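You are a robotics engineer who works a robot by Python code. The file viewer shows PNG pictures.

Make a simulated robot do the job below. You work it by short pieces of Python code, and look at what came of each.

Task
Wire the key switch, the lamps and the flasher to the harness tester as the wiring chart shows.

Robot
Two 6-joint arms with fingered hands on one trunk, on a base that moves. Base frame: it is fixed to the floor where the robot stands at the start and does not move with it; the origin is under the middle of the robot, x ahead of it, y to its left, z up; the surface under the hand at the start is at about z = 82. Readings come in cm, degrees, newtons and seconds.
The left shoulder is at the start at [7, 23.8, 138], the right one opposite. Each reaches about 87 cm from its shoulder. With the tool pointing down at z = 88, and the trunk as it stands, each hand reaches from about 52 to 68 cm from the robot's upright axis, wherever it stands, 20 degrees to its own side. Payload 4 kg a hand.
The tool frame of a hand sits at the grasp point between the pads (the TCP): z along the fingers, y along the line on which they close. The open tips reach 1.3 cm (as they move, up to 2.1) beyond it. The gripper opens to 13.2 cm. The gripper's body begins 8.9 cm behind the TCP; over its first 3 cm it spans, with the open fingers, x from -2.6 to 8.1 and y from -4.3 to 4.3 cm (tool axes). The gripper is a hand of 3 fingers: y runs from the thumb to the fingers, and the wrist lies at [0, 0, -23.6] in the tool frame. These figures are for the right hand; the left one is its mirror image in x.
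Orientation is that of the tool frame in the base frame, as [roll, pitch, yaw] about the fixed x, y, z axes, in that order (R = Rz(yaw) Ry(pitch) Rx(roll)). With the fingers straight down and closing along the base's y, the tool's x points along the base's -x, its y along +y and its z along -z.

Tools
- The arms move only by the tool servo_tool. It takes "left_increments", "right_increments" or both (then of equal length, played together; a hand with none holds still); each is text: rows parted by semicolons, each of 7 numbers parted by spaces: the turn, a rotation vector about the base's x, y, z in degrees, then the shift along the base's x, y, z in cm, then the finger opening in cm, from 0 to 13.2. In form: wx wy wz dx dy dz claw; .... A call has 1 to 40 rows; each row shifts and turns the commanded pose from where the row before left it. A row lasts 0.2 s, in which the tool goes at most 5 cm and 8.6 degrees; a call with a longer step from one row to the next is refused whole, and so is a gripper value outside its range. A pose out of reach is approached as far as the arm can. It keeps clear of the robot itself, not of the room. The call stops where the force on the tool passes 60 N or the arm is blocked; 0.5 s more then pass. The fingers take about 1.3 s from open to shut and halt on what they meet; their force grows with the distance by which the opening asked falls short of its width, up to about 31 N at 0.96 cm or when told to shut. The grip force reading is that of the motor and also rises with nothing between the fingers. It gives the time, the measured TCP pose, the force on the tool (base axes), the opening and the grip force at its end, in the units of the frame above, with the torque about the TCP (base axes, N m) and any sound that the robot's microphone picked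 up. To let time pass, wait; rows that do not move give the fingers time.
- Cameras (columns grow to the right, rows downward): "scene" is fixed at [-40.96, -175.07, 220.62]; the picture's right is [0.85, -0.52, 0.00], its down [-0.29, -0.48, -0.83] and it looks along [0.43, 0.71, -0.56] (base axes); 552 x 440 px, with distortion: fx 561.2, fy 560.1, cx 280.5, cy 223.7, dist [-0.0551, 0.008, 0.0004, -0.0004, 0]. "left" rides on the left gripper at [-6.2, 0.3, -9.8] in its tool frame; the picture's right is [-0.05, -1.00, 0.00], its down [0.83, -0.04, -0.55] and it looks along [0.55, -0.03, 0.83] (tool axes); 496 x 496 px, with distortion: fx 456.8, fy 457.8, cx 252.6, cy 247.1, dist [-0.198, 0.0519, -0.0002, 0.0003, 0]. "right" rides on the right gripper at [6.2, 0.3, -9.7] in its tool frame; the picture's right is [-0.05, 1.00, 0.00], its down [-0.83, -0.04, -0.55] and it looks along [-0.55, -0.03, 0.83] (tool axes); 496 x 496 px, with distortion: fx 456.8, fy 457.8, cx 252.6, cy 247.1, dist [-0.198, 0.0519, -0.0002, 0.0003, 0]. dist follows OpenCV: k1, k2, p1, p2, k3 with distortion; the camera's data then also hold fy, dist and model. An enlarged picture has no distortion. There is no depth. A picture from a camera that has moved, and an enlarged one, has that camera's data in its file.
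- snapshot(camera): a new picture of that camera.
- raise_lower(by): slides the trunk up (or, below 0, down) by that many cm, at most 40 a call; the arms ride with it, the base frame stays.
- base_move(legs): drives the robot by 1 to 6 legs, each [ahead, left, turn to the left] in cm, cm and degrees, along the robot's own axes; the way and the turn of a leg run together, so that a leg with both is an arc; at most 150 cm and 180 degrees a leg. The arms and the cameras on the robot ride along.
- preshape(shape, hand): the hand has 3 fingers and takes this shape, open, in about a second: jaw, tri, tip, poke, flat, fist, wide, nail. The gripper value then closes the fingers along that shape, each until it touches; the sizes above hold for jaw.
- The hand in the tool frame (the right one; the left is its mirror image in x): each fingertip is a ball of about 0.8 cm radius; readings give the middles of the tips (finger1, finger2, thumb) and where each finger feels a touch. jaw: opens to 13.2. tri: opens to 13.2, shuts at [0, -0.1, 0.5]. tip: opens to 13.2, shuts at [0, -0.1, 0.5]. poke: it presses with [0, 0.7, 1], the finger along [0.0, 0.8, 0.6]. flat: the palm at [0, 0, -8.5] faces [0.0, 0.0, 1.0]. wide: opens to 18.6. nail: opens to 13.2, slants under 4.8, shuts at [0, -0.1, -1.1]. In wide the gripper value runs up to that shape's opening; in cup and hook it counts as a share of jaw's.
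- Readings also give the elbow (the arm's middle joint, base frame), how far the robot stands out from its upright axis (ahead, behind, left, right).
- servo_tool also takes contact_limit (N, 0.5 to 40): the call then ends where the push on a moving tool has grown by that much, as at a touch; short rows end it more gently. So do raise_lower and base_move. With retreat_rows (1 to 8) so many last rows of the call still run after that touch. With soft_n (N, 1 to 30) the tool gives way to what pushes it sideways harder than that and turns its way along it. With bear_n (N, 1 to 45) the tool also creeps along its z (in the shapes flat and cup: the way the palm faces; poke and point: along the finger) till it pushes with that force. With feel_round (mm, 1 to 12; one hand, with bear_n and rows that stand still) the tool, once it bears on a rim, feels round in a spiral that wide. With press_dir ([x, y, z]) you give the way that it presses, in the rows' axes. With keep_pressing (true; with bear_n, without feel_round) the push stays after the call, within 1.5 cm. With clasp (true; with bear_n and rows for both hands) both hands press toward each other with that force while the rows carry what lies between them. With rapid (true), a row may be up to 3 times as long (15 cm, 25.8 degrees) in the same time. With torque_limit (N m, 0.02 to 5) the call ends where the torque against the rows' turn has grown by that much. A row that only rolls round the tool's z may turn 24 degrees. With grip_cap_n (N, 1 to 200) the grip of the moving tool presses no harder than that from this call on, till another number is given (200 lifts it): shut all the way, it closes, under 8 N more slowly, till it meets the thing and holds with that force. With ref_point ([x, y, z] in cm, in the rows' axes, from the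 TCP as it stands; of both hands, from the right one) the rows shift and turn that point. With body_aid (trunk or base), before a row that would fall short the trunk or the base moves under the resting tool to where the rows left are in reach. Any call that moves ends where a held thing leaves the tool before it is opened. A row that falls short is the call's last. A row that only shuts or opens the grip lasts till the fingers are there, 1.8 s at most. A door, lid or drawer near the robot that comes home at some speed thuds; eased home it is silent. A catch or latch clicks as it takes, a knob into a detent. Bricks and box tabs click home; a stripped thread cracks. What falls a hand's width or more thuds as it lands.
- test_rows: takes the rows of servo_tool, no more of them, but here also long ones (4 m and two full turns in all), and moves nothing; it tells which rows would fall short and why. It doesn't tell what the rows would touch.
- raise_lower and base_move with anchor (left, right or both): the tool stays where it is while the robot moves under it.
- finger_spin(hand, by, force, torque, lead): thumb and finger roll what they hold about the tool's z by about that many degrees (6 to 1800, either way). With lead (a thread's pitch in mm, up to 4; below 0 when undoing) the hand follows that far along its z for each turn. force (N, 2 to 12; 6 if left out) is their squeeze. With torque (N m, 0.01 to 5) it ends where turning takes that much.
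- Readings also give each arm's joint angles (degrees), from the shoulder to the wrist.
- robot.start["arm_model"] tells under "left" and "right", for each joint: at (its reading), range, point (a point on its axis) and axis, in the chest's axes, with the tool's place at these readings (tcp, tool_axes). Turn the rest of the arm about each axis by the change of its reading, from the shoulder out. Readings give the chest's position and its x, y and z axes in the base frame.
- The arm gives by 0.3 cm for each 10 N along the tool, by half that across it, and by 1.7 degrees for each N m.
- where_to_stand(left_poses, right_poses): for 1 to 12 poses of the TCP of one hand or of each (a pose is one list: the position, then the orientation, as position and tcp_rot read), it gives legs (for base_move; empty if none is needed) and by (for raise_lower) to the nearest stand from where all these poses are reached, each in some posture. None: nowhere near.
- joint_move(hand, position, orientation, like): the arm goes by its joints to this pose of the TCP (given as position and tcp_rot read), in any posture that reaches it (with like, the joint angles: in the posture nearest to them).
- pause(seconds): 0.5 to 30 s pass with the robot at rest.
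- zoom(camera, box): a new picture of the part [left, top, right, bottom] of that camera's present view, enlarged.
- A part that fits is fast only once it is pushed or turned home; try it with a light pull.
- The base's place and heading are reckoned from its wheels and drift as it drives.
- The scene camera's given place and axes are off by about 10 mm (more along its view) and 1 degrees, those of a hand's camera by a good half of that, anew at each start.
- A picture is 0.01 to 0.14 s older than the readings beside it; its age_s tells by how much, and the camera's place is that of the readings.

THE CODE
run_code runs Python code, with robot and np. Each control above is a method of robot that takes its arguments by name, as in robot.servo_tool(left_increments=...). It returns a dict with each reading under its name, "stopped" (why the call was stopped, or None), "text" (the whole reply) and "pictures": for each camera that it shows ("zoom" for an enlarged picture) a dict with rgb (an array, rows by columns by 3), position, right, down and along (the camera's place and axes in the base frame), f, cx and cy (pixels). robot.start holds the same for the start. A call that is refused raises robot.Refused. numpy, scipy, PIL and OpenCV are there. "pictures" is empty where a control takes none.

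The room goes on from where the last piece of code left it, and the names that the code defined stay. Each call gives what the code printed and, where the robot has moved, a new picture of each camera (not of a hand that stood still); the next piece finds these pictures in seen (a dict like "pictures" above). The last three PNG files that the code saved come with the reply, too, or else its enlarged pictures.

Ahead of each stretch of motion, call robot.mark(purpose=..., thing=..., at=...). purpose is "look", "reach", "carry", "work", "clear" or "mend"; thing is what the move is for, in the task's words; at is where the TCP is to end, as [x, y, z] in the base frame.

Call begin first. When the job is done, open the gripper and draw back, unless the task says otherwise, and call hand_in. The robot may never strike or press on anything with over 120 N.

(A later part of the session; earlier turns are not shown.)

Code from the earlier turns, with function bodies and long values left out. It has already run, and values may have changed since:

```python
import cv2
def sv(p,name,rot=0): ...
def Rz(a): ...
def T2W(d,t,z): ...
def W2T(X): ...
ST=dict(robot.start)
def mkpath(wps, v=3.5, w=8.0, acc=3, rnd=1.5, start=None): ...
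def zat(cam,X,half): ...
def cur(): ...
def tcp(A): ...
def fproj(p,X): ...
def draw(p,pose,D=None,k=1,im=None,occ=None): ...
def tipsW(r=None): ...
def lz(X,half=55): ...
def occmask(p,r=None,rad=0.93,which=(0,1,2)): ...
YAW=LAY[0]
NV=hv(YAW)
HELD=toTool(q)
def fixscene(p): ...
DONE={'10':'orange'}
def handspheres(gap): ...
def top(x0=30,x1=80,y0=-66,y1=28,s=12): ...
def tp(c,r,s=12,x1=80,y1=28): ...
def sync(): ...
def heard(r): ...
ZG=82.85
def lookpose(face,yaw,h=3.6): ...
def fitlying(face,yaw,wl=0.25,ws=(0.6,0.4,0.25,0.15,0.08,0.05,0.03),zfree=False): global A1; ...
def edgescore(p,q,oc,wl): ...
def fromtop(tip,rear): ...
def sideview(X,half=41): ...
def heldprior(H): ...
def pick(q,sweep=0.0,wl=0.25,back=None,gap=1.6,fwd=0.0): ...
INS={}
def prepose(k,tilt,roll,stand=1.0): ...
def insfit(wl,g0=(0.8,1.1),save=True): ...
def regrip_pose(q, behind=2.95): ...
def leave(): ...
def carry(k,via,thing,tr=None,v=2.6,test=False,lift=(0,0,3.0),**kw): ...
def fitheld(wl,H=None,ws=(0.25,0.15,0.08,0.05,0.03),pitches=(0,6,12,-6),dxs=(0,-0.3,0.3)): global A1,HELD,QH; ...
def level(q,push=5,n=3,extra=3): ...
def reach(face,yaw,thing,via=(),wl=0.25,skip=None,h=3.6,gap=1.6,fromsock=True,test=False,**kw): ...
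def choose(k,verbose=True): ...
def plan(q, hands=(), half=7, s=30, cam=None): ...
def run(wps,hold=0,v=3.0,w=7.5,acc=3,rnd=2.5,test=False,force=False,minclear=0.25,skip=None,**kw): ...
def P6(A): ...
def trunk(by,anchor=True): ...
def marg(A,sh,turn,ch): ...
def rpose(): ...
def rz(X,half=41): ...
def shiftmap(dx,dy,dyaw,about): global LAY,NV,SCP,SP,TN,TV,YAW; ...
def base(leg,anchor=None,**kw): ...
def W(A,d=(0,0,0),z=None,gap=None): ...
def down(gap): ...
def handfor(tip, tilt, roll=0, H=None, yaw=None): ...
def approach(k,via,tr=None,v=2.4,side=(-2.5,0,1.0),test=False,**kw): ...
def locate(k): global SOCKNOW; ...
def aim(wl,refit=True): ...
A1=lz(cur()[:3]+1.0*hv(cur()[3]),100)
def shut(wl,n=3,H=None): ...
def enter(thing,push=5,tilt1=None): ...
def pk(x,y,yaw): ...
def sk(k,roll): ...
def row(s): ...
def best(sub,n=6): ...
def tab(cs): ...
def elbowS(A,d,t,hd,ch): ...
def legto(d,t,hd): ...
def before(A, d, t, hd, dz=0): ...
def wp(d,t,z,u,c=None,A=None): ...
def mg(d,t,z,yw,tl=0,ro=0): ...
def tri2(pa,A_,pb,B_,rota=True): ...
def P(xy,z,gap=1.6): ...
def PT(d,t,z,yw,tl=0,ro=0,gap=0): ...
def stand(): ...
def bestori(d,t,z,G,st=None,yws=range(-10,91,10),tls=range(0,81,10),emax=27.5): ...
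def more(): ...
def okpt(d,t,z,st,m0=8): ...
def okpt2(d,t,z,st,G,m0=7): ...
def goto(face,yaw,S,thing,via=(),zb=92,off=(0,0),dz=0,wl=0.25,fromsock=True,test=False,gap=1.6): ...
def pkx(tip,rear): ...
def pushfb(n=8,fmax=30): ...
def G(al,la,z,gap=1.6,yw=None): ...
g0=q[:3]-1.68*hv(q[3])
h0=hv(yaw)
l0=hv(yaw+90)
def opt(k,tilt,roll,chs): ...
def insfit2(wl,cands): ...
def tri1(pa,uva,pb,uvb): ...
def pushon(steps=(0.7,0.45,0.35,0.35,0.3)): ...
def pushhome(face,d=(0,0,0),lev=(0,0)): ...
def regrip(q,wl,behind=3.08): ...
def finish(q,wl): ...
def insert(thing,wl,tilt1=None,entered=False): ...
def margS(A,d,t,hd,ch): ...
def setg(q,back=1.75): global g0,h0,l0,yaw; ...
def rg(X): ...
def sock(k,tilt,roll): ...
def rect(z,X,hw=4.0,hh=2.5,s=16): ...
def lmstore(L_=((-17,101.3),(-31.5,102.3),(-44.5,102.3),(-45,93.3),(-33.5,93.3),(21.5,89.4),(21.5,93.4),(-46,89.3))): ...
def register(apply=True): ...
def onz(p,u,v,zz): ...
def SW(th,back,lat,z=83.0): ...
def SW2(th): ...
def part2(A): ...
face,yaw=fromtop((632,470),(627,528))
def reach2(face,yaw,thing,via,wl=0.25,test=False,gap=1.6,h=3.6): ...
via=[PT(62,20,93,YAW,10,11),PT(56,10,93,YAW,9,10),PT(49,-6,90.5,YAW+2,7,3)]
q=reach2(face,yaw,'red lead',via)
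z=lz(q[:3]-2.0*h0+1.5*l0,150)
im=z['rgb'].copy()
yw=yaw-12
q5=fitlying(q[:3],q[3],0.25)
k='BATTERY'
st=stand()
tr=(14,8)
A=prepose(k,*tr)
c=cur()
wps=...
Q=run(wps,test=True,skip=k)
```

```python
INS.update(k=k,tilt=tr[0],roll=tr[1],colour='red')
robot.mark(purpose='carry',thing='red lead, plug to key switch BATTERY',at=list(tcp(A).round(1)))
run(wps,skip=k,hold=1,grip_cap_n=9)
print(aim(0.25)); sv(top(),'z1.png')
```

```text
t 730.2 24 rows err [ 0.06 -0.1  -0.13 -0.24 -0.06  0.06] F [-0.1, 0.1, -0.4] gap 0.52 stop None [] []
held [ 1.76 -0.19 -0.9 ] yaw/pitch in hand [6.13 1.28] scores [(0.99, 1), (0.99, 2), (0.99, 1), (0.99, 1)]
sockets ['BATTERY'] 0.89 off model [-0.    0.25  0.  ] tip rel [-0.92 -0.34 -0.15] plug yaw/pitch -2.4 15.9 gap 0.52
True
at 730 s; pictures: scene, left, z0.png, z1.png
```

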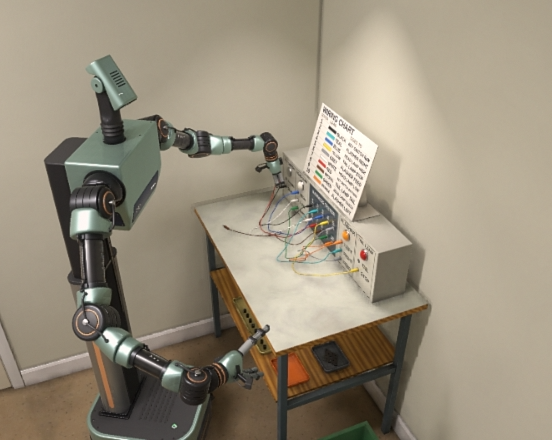

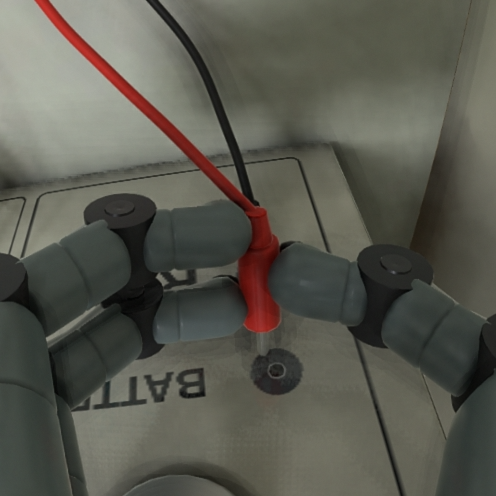

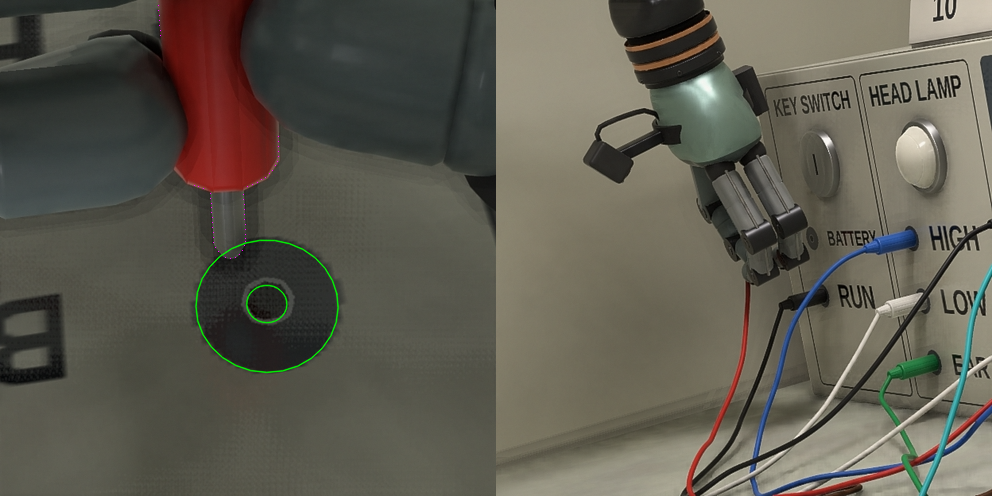

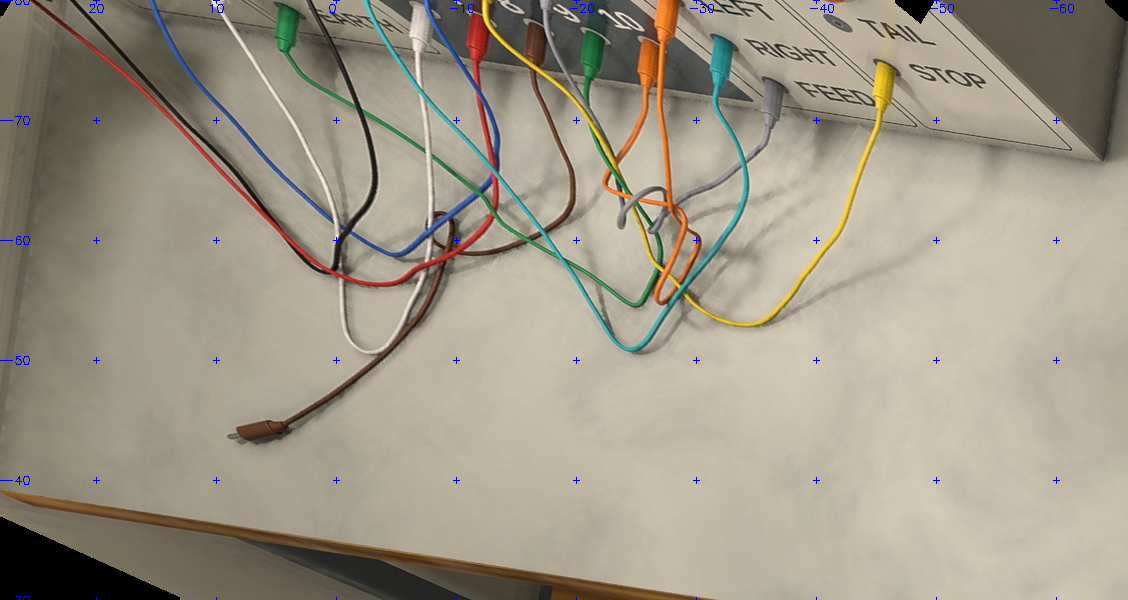

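```python
ok=insert('red lead, plug into key switch BATTERY',0.25); print(ok,len(DONE))
```

```text
mouth F [-0.05 -0.31  0.3 ] t 733.5 moved [ 0.24 -0.03  0.94] ytr [-15.    16.67   8.05] F [-3.56  0.77 -0.9 ] gap 0.46 gf 6.4 stop None []
face rel [-0.91  0.16  0.01] yaw/pitch -2.7 -0.6 score 0.84
face rel [-0.66 -0.02 -0.13] yaw/pitch -0.0 5.7 score 0.91
todo [ 0.19 -0.14 -0.42]
 push 0 F [-6.18  0.26 -0.08] thumb [-3.34  1.11  0.38] gap 0.05 []
 push 1 F [-8.03  0.37 -0.03] thumb [-2.84  1.08  0.3 ] gap 0.11 ['heard: snap']
True 19
at 739 s; pictures: scene, left, z0.png
```

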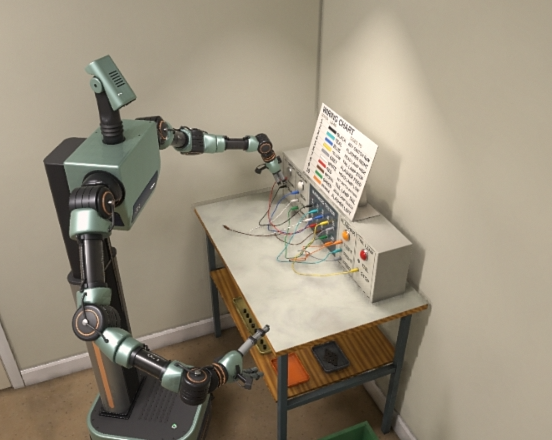

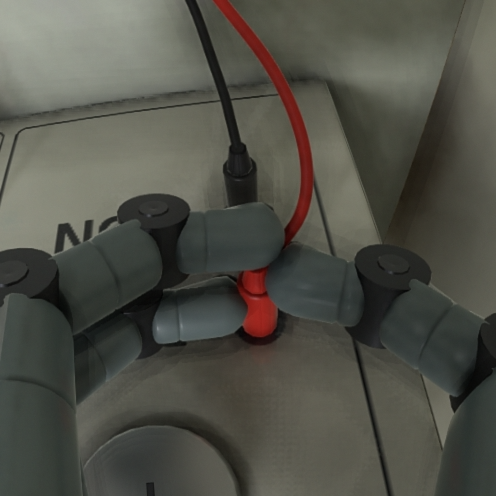

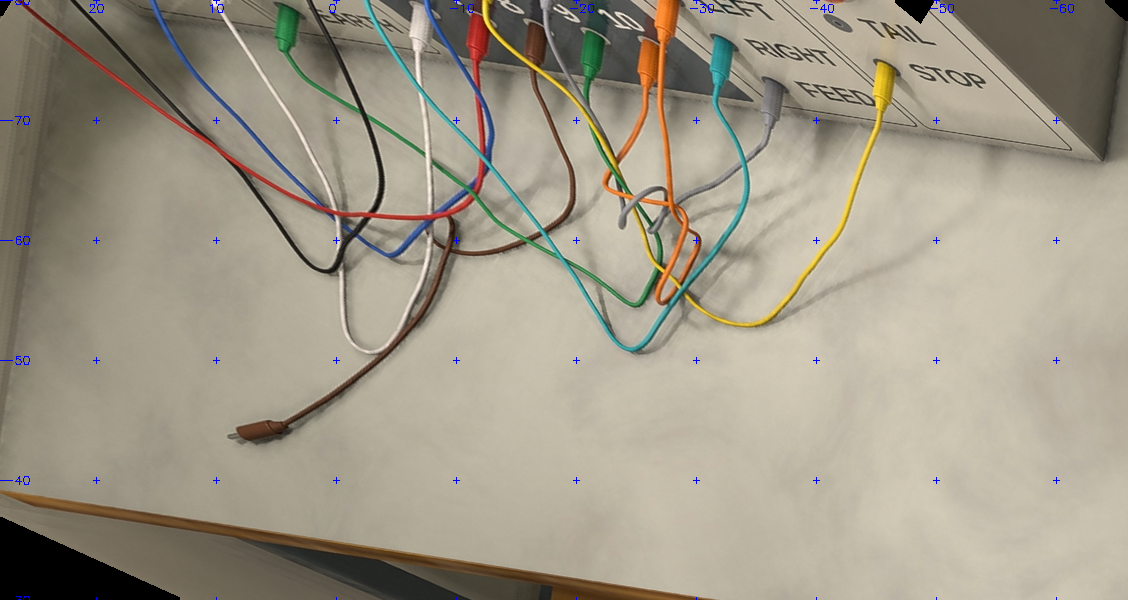

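```python
face,yaw=fromtop((227,437),(287,425)); print(face,yaw,W2T(face))
T2={'brown':pkx((227,437),(287,425)),'TAIL':sock('TAIL',15,10)}; keys=list(T2)
res=[];resb=[];rest=[]
for hd in range(-50,-4,5):
    a=np.radians(abs(hd-YAW)); dmax=32-23.5*(np.cos(a)+np.sin(a))
    for d in (dmax,dmax-2.5,dmax-5):
        for t in range(-46,-11,3):
            bb=(-99,0,0); tt=(-99,0)
            for ch in (135,138,141,144):
                m=min(margS(A,d,t,hd,ch) for A in T2['brown'])
                if m>0:
                    e=max(elbowS(A,d,t,hd,ch)[1][1] for A in T2['brown']); m2=min(m,(28-e)*5+6)
                    if m2>bb[0]: bb=(round(m2,1),ch,round(e,1))
                    resb.append((round(m2,1),round(d,1),t,hd,ch,round(e,1)))
                m=min(margS(A,d,t,hd,ch) for A in T2['TAIL'])
                if m>tt[0]: tt=(round(m,1),ch)
                if m>0: rest.append((round(m,1),round(d,1),t,hd,ch))
            res.append((min(bb[0],tt[0]),round(d,1),t,hd,bb,tt))
for L_ in (res,resb,rest):
    L_.sort(key=lambda a:-a[0]); print()
    for r in L_[:10]: print([float(x) if np.isscalar(x) else tuple(map(float,x)) for x in r])
```

```text
[43.89  7.53 82.54] 101.30993247402021 [42.25 14.09 82.54]

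[15.8, -3.4, -43.0, -30.0, (15.8, 144.0, 4.9), (16.8, 135.0)]
[14.3, -2.1, -46.0, -25.0, (18.2, 144.0, 1.6), (14.3, 135.0)]
[13.6, -0.9, -46.0, -30.0, (13.6, 144.0, 2.7), (22.4, 135.0)]
[13.3, 0.4, -46.0, -25.0, (17.2, 144.0, 3.2), (13.3, 141.0)]
[12.9, -3.4, -46.0, -30.0, (12.9, 144.0, 1.2), (23.6, 135.0)]
[12.3, -4.5, -43.0, -35.0, (12.3, 144.0, 4.0), (24.9, 135.0)]
[12.0, 2.9, -46.0, -25.0, (13.3, 144.0, 4.5), (12.0, 144.0)]
[11.7, -0.9, -43.0, -30.0, (11.7, 144.0, 6.2), (17.8, 138.0)]
[11.5, -2.0, -46.0, -35.0, (11.5, 144.0, 1.5), (31.5, 138.0)]
[11.3, -2.8, -46.0, -40.0, (11.3, 144.0, -0.1), (35.4, 141.0)]

[37.6, 6.1, -28.0, -15.0, 144.0, 16.7]
[37.5, 3.0, -40.0, -10.0, 144.0, 5.3]
[37.4, -2.1, -22.0, -25.0, 144.0, 20.5]
[37.2, 1.9, -25.0, -20.0, 144.0, 18.7]
[36.8, 3.6, -31.0, -15.0, 144.0, 14.0]
[36.8, 7.0, -43.0, -5.0, 144.0, 2.7]
[36.7, 5.5, -37.0, -10.0, 144.0, 8.7]
[36.6, -0.6, -28.0, -20.0, 144.0, 16.0]
[36.5, 1.1, -34.0, -15.0, 144.0, 10.9]
[36.5, 8.0, -34.0, -10.0, 144.0, 11.8]

[39.5, -3.7, -46.0, -50.0, 144.0]
[38.6, -0.9, -43.0, -45.0, 144.0]
[38.1, -0.9, -46.0, -45.0, 144.0]
[37.5, -1.2, -40.0, -50.0, 144.0]
[37.4, -1.2, -46.0, -50.0, 144.0]
[37.4, -1.2, -37.0, -50.0, 144.0]
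[37.2, -1.2, -43.0, -50.0, 144.0]
[36.9, -3.4, -43.0, -45.0, 141.0]
[36.4, -0.3, -46.0, -40.0, 144.0]
[36.2, -3.7, -43.0, -50.0, 144.0]
at 739 s; pictures: none, as the robot has not moved
```

```python
print(stand())
for L_ in (resb,rest):
    for chs in (138,141):
        ll=[r for r in L_ if r[4]==chs and r[0]>11]
        ll.sort(key=lambda r:np.hypot(r[1]+4.3,r[2]+15.7)+0.3*abs(r[3]+40)); print(chs)
        for r in ll[:7]: print('  ',[float(x) for x in r])
sc=fixscene(robot.snapshot(camera='scene')['pictures']['scene']) if False else None
z=fixscene(robot.zoom(camera='scene',box=[250,320,400,440])['pictures']['zoom']); sv(z['rgb'],'z0.png'); print(z['rgb'].shape)
sv(np.rot90(robot.snapshot(camera='right')['pictures']['right']['rgb'],-1),'z1.png'); print(ST['stands out'],W2T(np.array(ST['right_position'])),W2T(np.array(ST['right_elbow'])))
```

```text
(np.float64(-4.266672494217314), np.float64(-15.676291201272365), -39.8, 137.87)
138
   [19.9, -2.1, -16.0, -25.0, 138.0, 25.2]
   [19.6, -2.1, -13.0, -25.0, 138.0, 24.9]
   [20.1, -2.1, -19.0, -25.0, 138.0, 25.2]
   [11.8, 0.4, -16.0, -25.0, 138.0, 26.8]
   [11.9, -3.4, -22.0, -30.0, 138.0, 26.6]
   [17.9, -0.6, -16.0, -20.0, 138.0, 21.7]
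   [14.8, 0.4, -13.0, -25.0, 138.0, 26.2]
141
   [14.3, -3.4, -16.0, -30.0, 141.0, 26.3]
   [13.3, -3.4, -13.0, -30.0, 141.0, 26.5]
   [17.5, -3.4, -19.0, -30.0, 141.0, 25.7]
   [26.9, -2.1, -16.0, -25.0, 141.0, 23.4]
   [23.1, -2.1, -13.0, -25.0, 141.0, 23.4]
   [30.1, -2.1, -19.0, -25.0, 141.0, 23.2]
   [21.8, 0.4, -16.0, -25.0, 141.0, 24.8]
138
   [21.4, -1.2, -25.0, -50.0, 138.0]
   [20.7, -0.9, -28.0, -45.0, 138.0]
   [17.8, -3.7, -28.0, -50.0, 138.0]
   [31.4, -1.2, -28.0, -50.0, 138.0]
   [17.6, -0.3, -31.0, -40.0, 138.0]
   [16.2, -3.4, -31.0, -45.0, 138.0]
   [26.9, -0.9, -31.0, -45.0, 138.0]
141
   [23.6, -1.2, -28.0, -50.0, 141.0]
   [22.5, -0.9, -31.0, -45.0, 141.0]
   [19.1, -3.7, -31.0, -50.0, 141.0]
   [32.3, -1.2, -31.0, -50.0, 141.0]
   [21.6, -0.3, -34.0, -40.0, 141.0]
   [17.0, -3.4, -34.0, -45.0, 141.0]
   [30.6, -0.9, -34.0, -45.0, 141.0]
(443, 552, 3)
[58.6, 26.0, 80.0, 63.3] [ 23.38 -77.86 103.9 ] [-16.87 -62.5  116.16]
at 739 s; pictures: z0.png, z1.png
```

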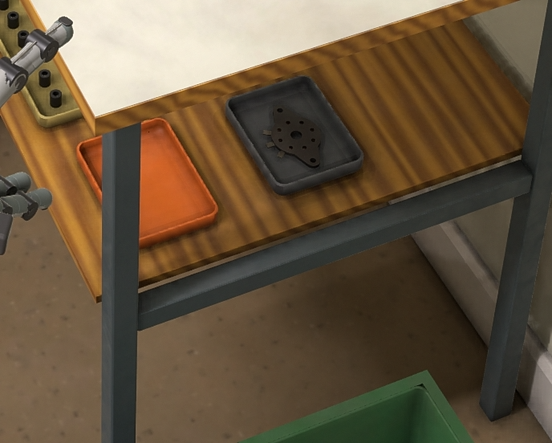

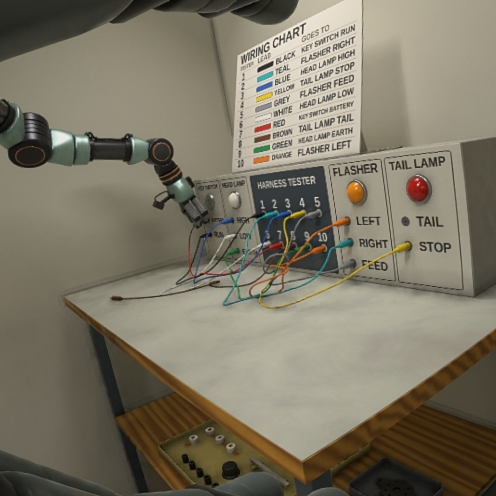

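```python
S=(-2.1,-19,-25); st=stand()
LP=lookpose(face,yaw); Bf=np.r_[LP[:2],89,LP[3:]]; B=before(Bf,*S); print(W2T(B[:3]),B[3:],legto(*S),[round(margS(X,*S,137.9)) for X in (Bf,LP,np.r_[LP[:2],ZG,LP[3:]])],elbowS(Bf,*S,137.9))
w=leave()+[PT(63,20,96,YAW,11,11,1.6),PT(56,11,94,15,8,10,1.6),PT(50,4,91,55,3,5,1.6),B]
Q=run(w,skip='BATTERY',test=True); print([round(margS(X,*st)) for X in Q]); print(np.round([elbowS(X,*st)[1][1] for X in Q],1))
```

```text
[47.26  2.8  89.  ] [86.51  0.    0.    1.6 ] [3.3, -2.2, 14.8] [29, 30, 33] (array([-14.9 ,  45.51, 106.26,  43.73, -86.88,  47.85]), array([ 14.39,  24.88, 115.4 ]))
rows 22 margin (17.7, (13, array([ -5.,  47.,  99.,  42., -97.,  -3.]))) {'panel': 1.05, 'lamp': 1.15, 'plug': 2.53} every row is in reach
[24, 23, 20, 14, 8, 8, 11, 14, 17, 21, 24, 21, 19, 18, 18, 18, 19, 21, 23, 26, 28, 29, 29]
[20.  20.6 22.3 24.6 26.4 26.4 26.  25.5 24.9 24.  22.9 22.1 21.5 21.  20.7 20.4 20.2 20.7 21.3 21.9 22.3 22.4 22.5]
at 739 s; pictures: scene
```

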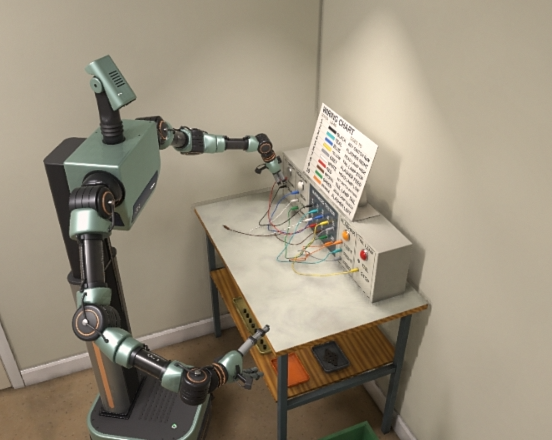

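```python
robot.mark(purpose='reach',thing='brown lead',at=list(tcp(np.r_[LP[:2],ZG,LP[3:6]]).round(1)))
run(w,skip='BATTERY')
base(legto(*S)); f0=W2T(face-SP['8']); y0=yaw-YAW; register(); face=SP['8']+T2W(*f0); yaw=y0+YAW; st=stand(); print(st)
LP=lookpose(face,yaw); run([LP],hold=1)
q=fitlying(face,yaw,0.4); sv(np.hstack([draw(A1,q,occ=occmask(A1)),sideview(SP['BATTERY']-2*NV-[0,0,2])]),'z0.png'); print(W2T(np.array(ST['left_elbow'])))
```

```text
t 744.5 22 rows err [-0.09 -0.15  0.05 -0.01  0.4   0.  ] F [-0.3, 1.0, 1.2] gap 1.49 stop None [] []
base [-5.12, -18.39, -24.9] None [ 44.06   5.61  89.08 101.8    0.5    0.1 ] [-0.3, 0.0, 0.7]
skip (21.5, 89.4) 0.71
register 4 shift d,t [0.04 0.39] yaw 0.31 cam [-0.   -0.01 -0.06 -0.02  0.04 -0.01] res 0.006219850620451811
(np.float64(-2.379668355991219), np.float64(-18.94053004843038), -24.9, 137.86)
t 747.4 4 rows err [-0.09  0.13 -0.15  0.08  0.2  -0.1 ] F [0.3, 0.8, 0.3] gap 1.49 stop None [] []
lying [ 43.75   8.04  82.54 103.47   0.  ] score 0.93 free fit [ 43.79   7.9   82.73 103.43  -0.76] 0.97
[ 13.7   23.38 114.18]
at 747 s; pictures: scene, right, left, z0.png
```

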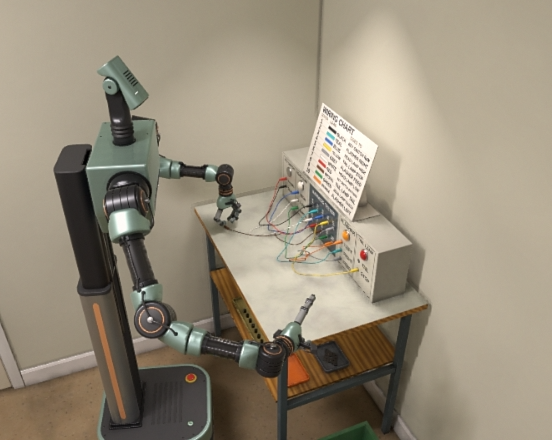

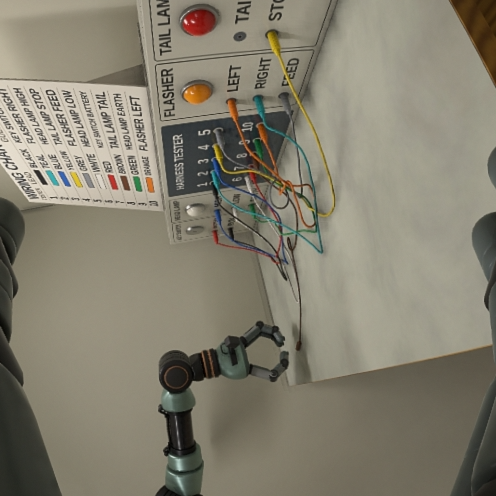

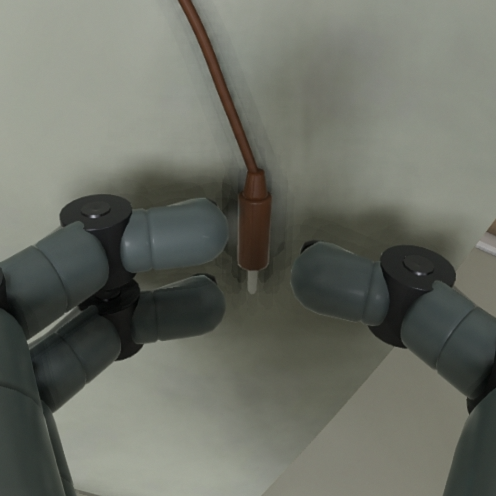

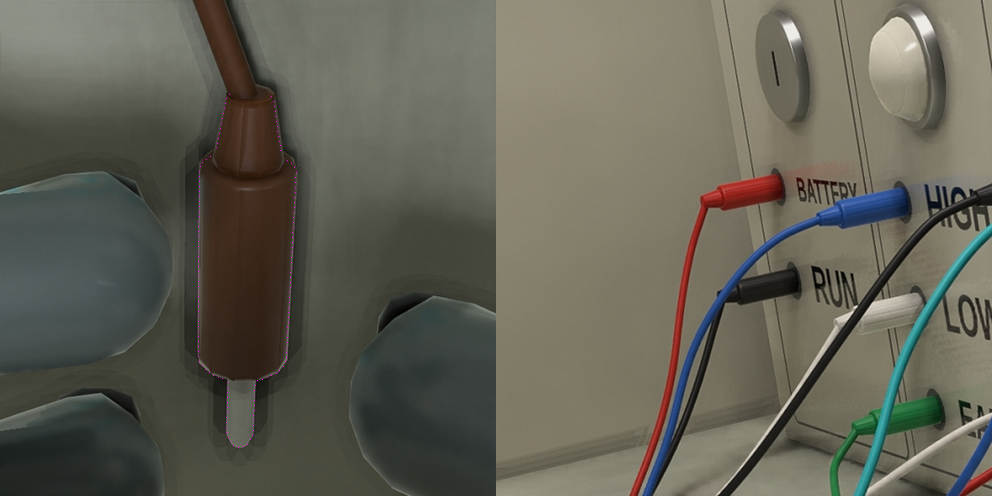

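```python
print(pick(q,0.0,0.4,back=1.85),HELD)
sv(np.hstack([sideview(T2W(61,-1,83),41),sideview(T2W(63,-12,85),60)]),'z1.png')
z=zat('scene',T2W(62,-4,83),23); sv(z['rgb'],'z2.png')
```

```text
t 749.1 7 rows err [ 0.1  -0.13  0.1  -0.37 -0.2   0.3 ] F [-0.7, 0.2, -0.6] gap 1.49 stop None [] []
down: tips z [82.9  82.87 83.01] touch None F [0.7, -0.9, -0.8]
shut: gap 0.72 gf 5.0 [[-1.22, 1.16, -1.11], [1.25, 1.09, -1.1], [-0.02, -1.3, -1.28]]
held [ 1.85 -0.18 -1.01] yaw/pitch in hand [4.91 0.12] scores [(0.96, 0), (0.94, 0), (0.93, 0), (0.92, 0)]
True (array([ 1.85, -0.18, -1.01]), array([ 1.  , -0.09, -0.  ]))
at 752 s; pictures: scene, left, z0.png, z1.png, z2.png
```

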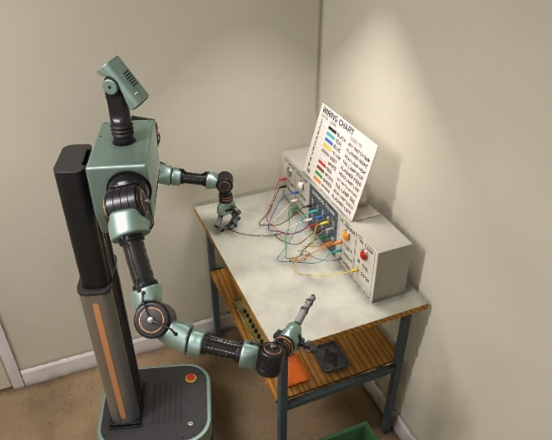

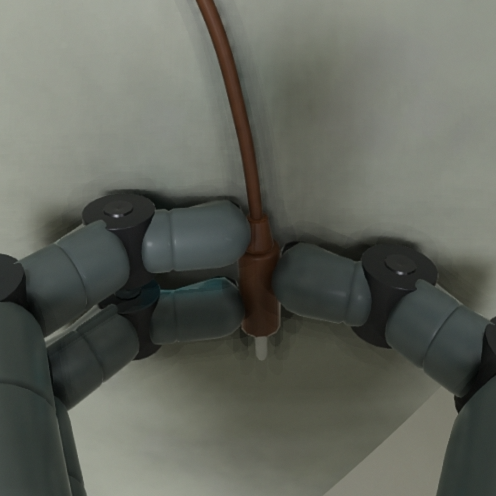

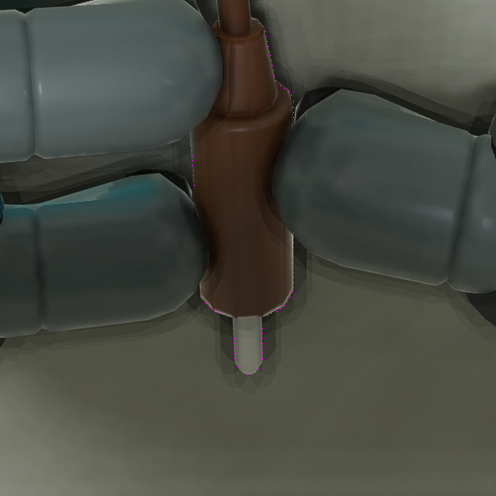

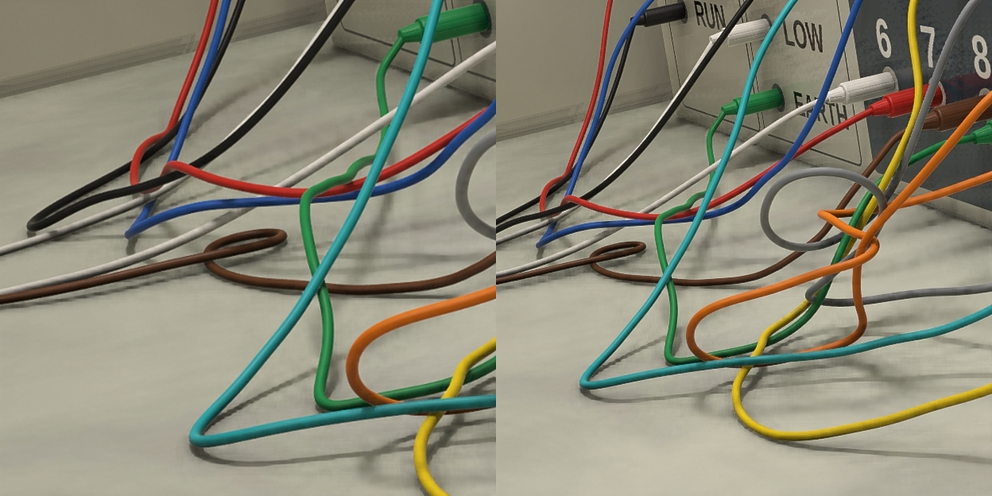

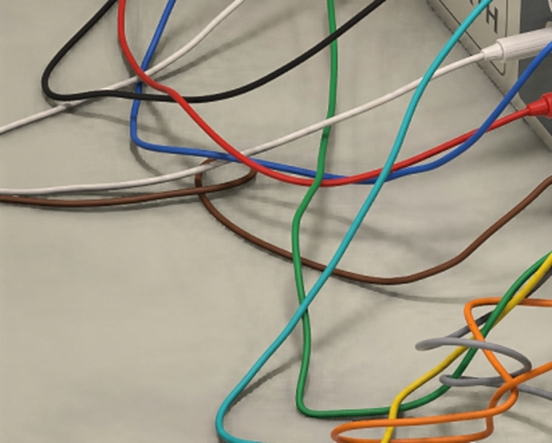

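```python
k='TAIL'; S=(-1.0,-30,-46); st=(*S,137.9)
for tl,ro in ((14,8),(14,10),(15,10),(16,10),(14,12),(16,8),(15,6)): opt(k,tl,ro,(137.9,))
tr=(15,10); A=prepose(k,*tr); A[2]-=0.2; c=cur(); st=stand()
M=PT(56,-31,95,YAW-3,11,4); B=before(M,*S); print(W2T(B[:3]),B[3:],legto(*S))
w1=[np.r_[c[:2],86,c[3:6],0],PT(46,8,89.5,75,3,2),B]
Q=run(w1,test=True); print(np.round([elbowS(X,*st)[1][1] for X in Q],1))
def part2(A): return [PT(62,-39,95,YAW-4,13,8),np.r_[A[:3]+T2W(-4.5,0,0.8),A[3:],0],np.r_[A[:3]+T2W(-2.2,0,0.4),A[3:],0],np.r_[A,0]]
Q2=mkpath(part2(A),3.0,7.5,3,2.5,start=M[:6]); print([round(margS(X,*S,137.9)) for X in Q2])
b=np.array(ST['robot x, y, heading']); lg=legto(*S)
for s in np.linspace(0,1,6):
    th=lg[2]*s; a=np.radians(th)/2; D=Rz(b[2]+th/2)@np.array([lg[0],lg[1],0])*s*np.sinc(a/np.pi)
    print(W2T(np.r_[b[:2],0]+D+Rz(th)@(B[:3]-np.r_[b[:2],0])).round(1),W2T(np.r_[b[:2],0]+D)[:2].round(1))
```

```text
14 8 {'panel': 0.48, 'lamp': 0.17, 'plug': 2.0} [[30, 30, 29]]
14 10 {'panel': 0.48, 'lamp': 0.26, 'plug': 1.94} [[28, 28, 28]]
15 10 {'panel': 0.49, 'lamp': 0.34, 'plug': 1.86} [[29, 28, 28]]
16 10 {'panel': 0.49, 'lamp': 0.41, 'plug': 1.79} [[28, 28, 28]]
14 12 {'panel': 0.48, 'lamp': 0.37, 'plug': 1.89} [[26, 27, 27]]
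16 8 {'panel': 0.49, 'lamp': 0.32, 'plug': 1.85} [[30, 29, 29]]
15 6 {'panel': 0.49, 'lamp': 0.16, 'plug': 1.98} [[31, 30, 30]]
[51.16  0.64 95.  ] [ 9.7 11.   4.   0. ] [6.3, -9.3, -21.1]
rows 17 margin (7.4, (12, array([   5.,   17.,  106.,    8., -108.,  -36.]))) {'panel': 21.17, 'lamp': 20.47, 'plug': 9.0} every row is in reach
[21.3 21.6 22.4 22.7 21.4 19.8 18.2 16.7 15.4 14.1 12.9 11.8 10.7  9.7  8.9  8.2  7.9  7.8]
[9, 9, 9, 10, 12, 14, 18, 23, 26, 27, 28]
[51.2  0.6 95. ] [ -2.4 -19. ]
[53.1 -5.5 95. ] [ -1.8 -21.1]
[ 54.5 -11.8  95. ] [ -1.3 -23.3]
[ 55.5 -18.2  95. ] [ -1.1 -25.5]
[ 56.  -24.6  95. ] [ -1.  -27.8]
[ 56. -31.  95.] [ -1. -30.]
at 752 s; pictures: scene
```

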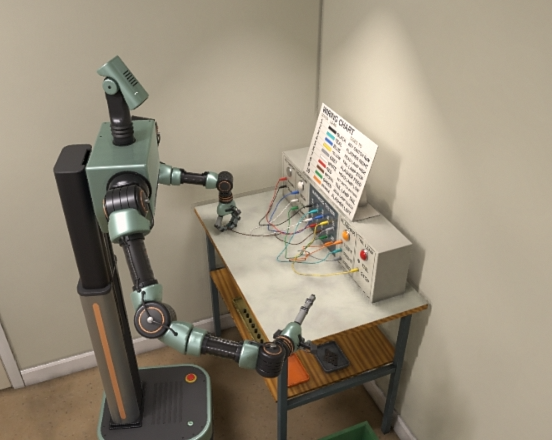

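```python
tr=(15,12); A=prepose(k,*tr); INS.update(k=k,tilt=tr[0],roll=tr[1],colour='brown')
robot.mark(purpose='carry',thing='brown lead, plug to tail lamp TAIL',at=list(tcp(A).round(1)))
run(w1,grip_cap_n=9)
base(legto(*S)); register(); st=stand(); print(st, ST['left_finger_gap'],W2T(cur()[:3]))
A=prepose(k,*tr); A[2]-=0.2
Q=run(part2(A),test=True,skip=k)
sv(top(),'z1.png'); sv(sideview(T2W(63,-18,88),90),'z0.png')
```

```text
t 755.9 17 rows err [ 0.02 -0.09 -0.1   0.24 -0.27 -0.07] F [-0.7, 0.3, -0.1] gap 0.43 stop None [] []
base [-5.42, -29.51, -46.5] None [ 50.76 -39.52  94.83 -11.66  10.73   3.93] [0.0, -0.3, 0.2]
register 8 shift d,t [-0.06 -0.17] yaw -0.27 cam [ 0.    0.   -0.02 -0.03  0.02  0.01] res 0.02623017847803294
(np.float64(-0.9125863101080238), np.float64(-29.989726344643483), -46.5, 137.9) 0.43 [ 56.14 -31.43  94.83]
rows 10 margin (8.6, (0, array([   7.,   13.,  106.,    4., -106.,  -55.]))) {'panel': 2.29, 'lamp': 1.59, 'plug': 2.31} every row is in reach
at 758 s; pictures: scene, right, left, z1.png, z0.png
```

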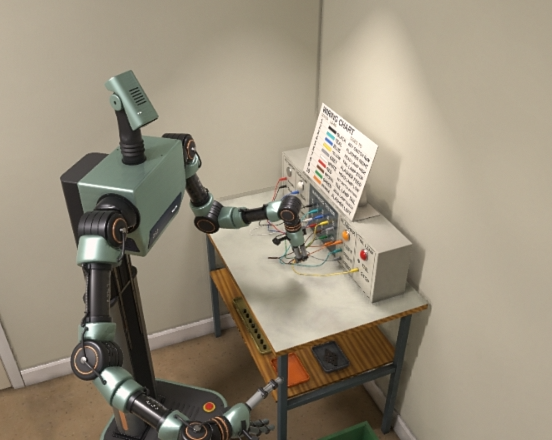

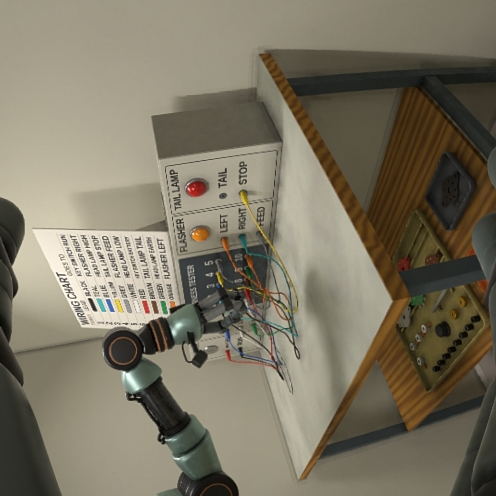

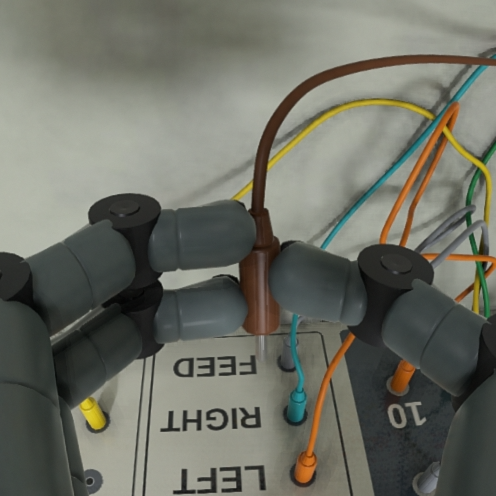

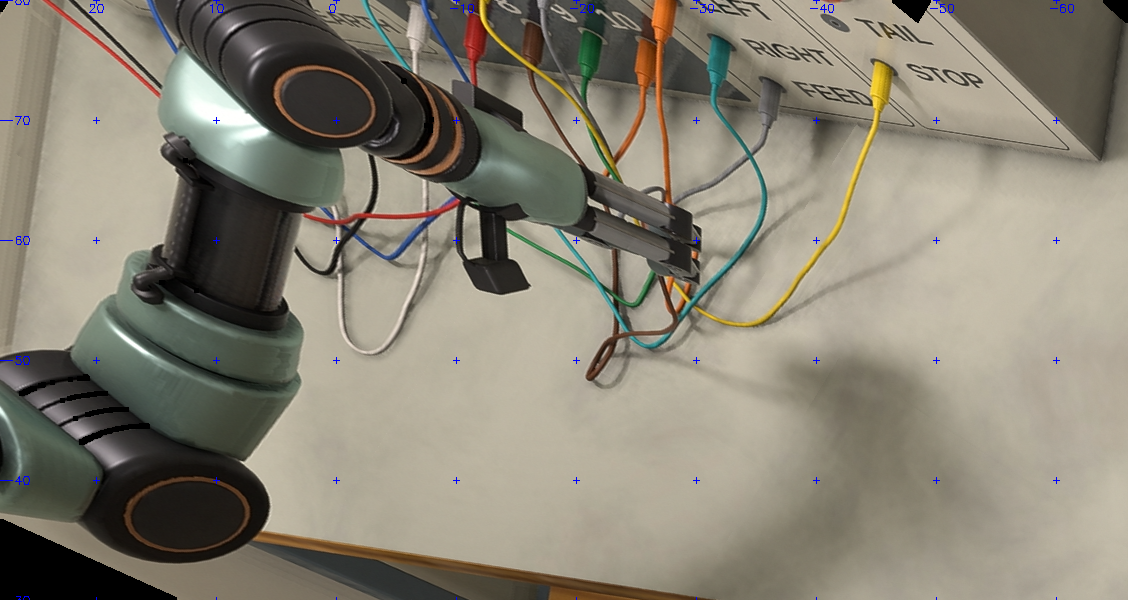

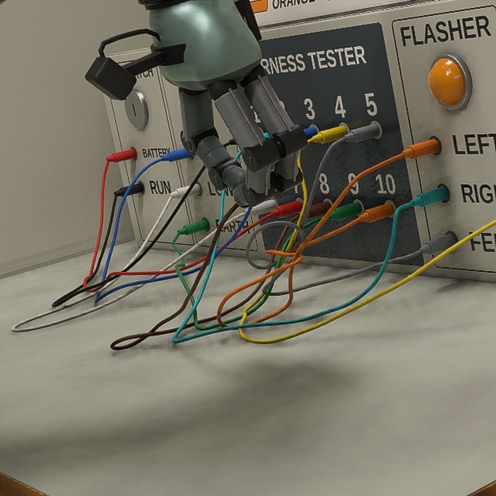

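```python
run(part2(A),skip=k,hold=1,grip_cap_n=9,v=2.2)
print(aim(0.4)); sv(top(),'z1.png'); sv(sideview(T2W(65,-24,88),90),'z2.png')
```

```text
t 760.7 13 rows err [ 0.28  0.08  0.05  0.39 -0.06  0.09] F [1.0, 0.2, 0.6] gap 0.43 stop None [] []
held [ 1.85 -0.16 -0.98] yaw/pitch in hand [4.36 6.34] scores [(0.97, 6), (0.96, 7), (0.96, 7), (0.96, 7)]
sockets ['TAIL'] 0.84 off model [ 0.01 -0.01  0.17] tip rel [-0.78  0.11  0.03] plug yaw/pitch -4.5 21.7 gap 0.43
True
at 761 s; pictures: scene, left, z0.png, z1.png, z2.png
```

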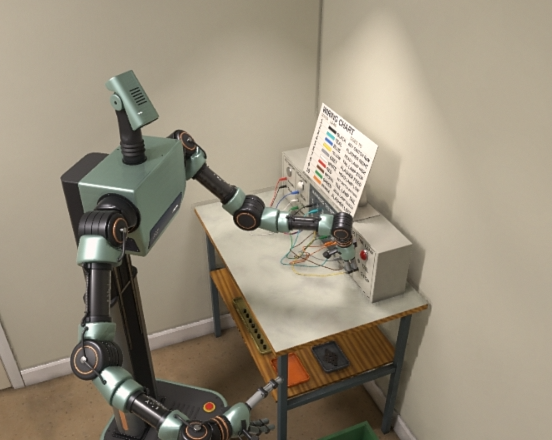

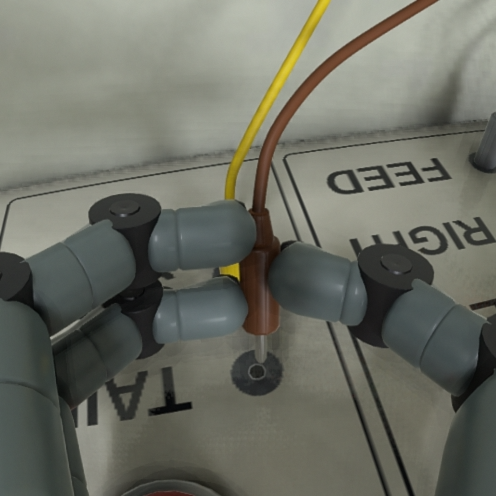

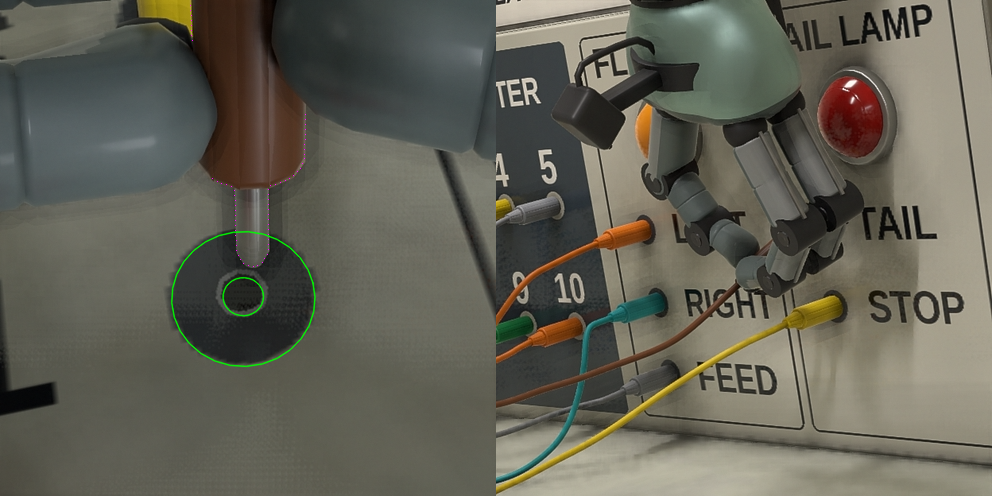

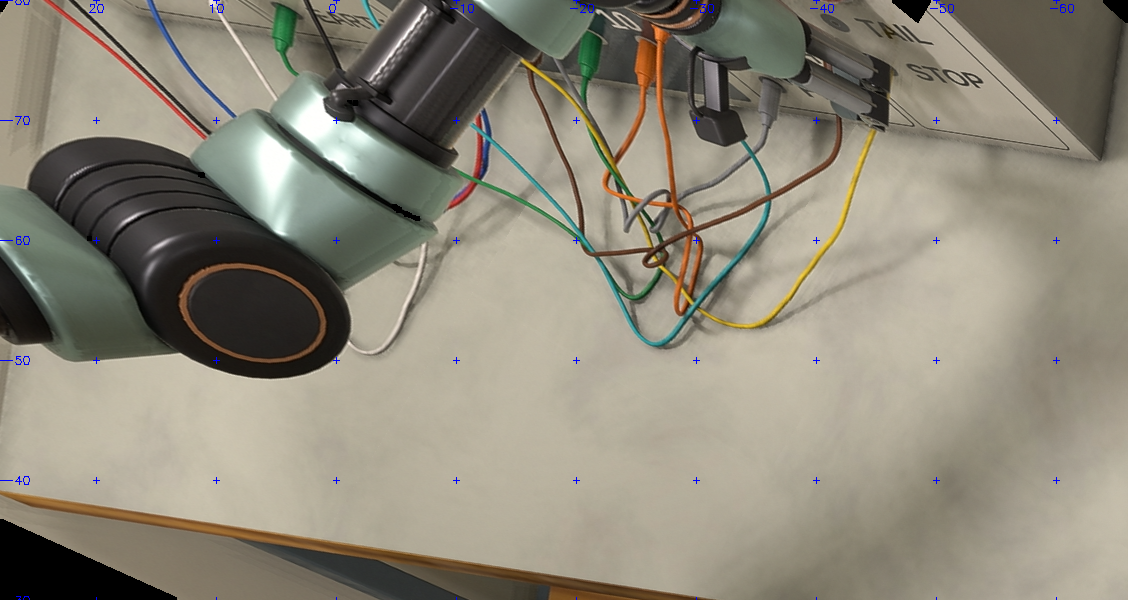

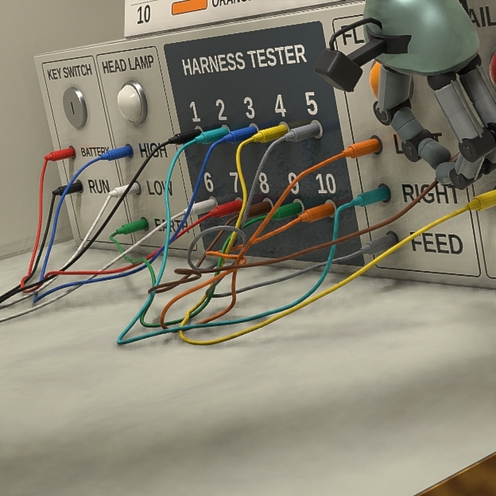

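```python
ok=insert('brown lead, plug into tail lamp TAIL',0.4); print(ok,len(DONE))
```

```text
mouth F [-0.2  -0.03 -0.1 ] t 764.5 moved [-0.04 -0.2   1.21] ytr [-13.13  17.71  12.21] F [-5.62  1.06 -1.8 ] gap 0.36 gf 6.8 stop None []
face rel [-1.03  0.08 -0.09] yaw/pitch -2.0 7.7 score 0.89
face rel [-1.46  0.1   0.03] yaw/pitch -2.3 -0.2 score 0.14
todo [-0.39  0.    0.41]
LOOK
False 19
at 766 s; pictures: scene, left, z0.png
```

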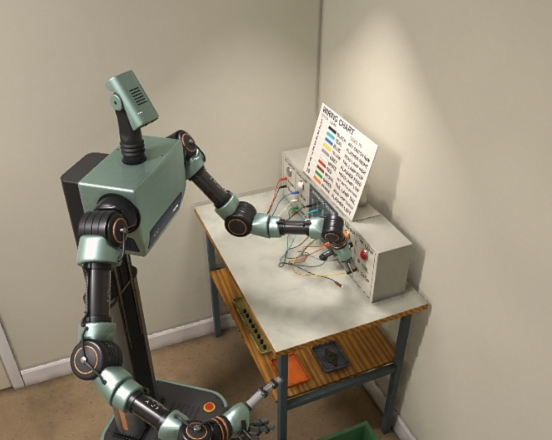

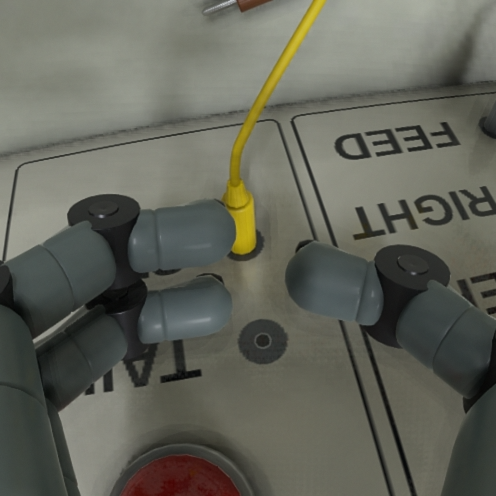

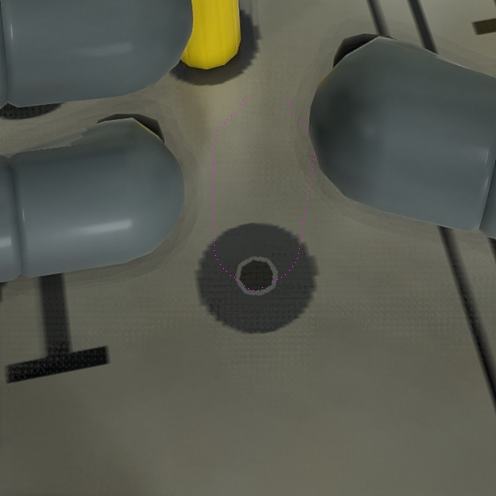

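```python
print(ST['text'][-600:])
T=top(); sv(T,'z1.png'); sv(np.hstack([sideview(T2W(64,-33,84),50),sideview(T2W(65,-22,86),80)]),'z0.png'); sv(zat('scene',T2W(64,-28,84),35)['rgb'],'z2.png')
```

```text
right_torque: [0.03, 0.02, 0.04]
right_finger_gap: 13.2
right_gripper_force: 0.0
right_shape: jaw
right_fingertips: [[1.18, 7.43, 0.49], [-1.23, 7.41, 0.48], [-0.01, -7.42, 0.33]]
right_joint angles: [9.6, 45.1, 0.0, 65.7, -57.5, 71.0, -93.6]
right_elbow: [-29.48, -71.39, 116.2]
left joints allow a turn about the tool's z of: [110.0, -230.0]
trunk travel left (down, up): [-82.5, 11.5]
robot x, y, heading: [-5.42, -29.52, -46.5]
stands out: [68.7, 25.9, 40.2, 63.4]
chest position: [-5.06, -29.86, 137.95]
chest axes: [[0.6902, -0.7236, -0.0027], [0.7236, 0.6902, 0.0009], [0.0012, -0.0026, 1.0]]
at 766 s; pictures: z1.png, z0.png, z2.png
```

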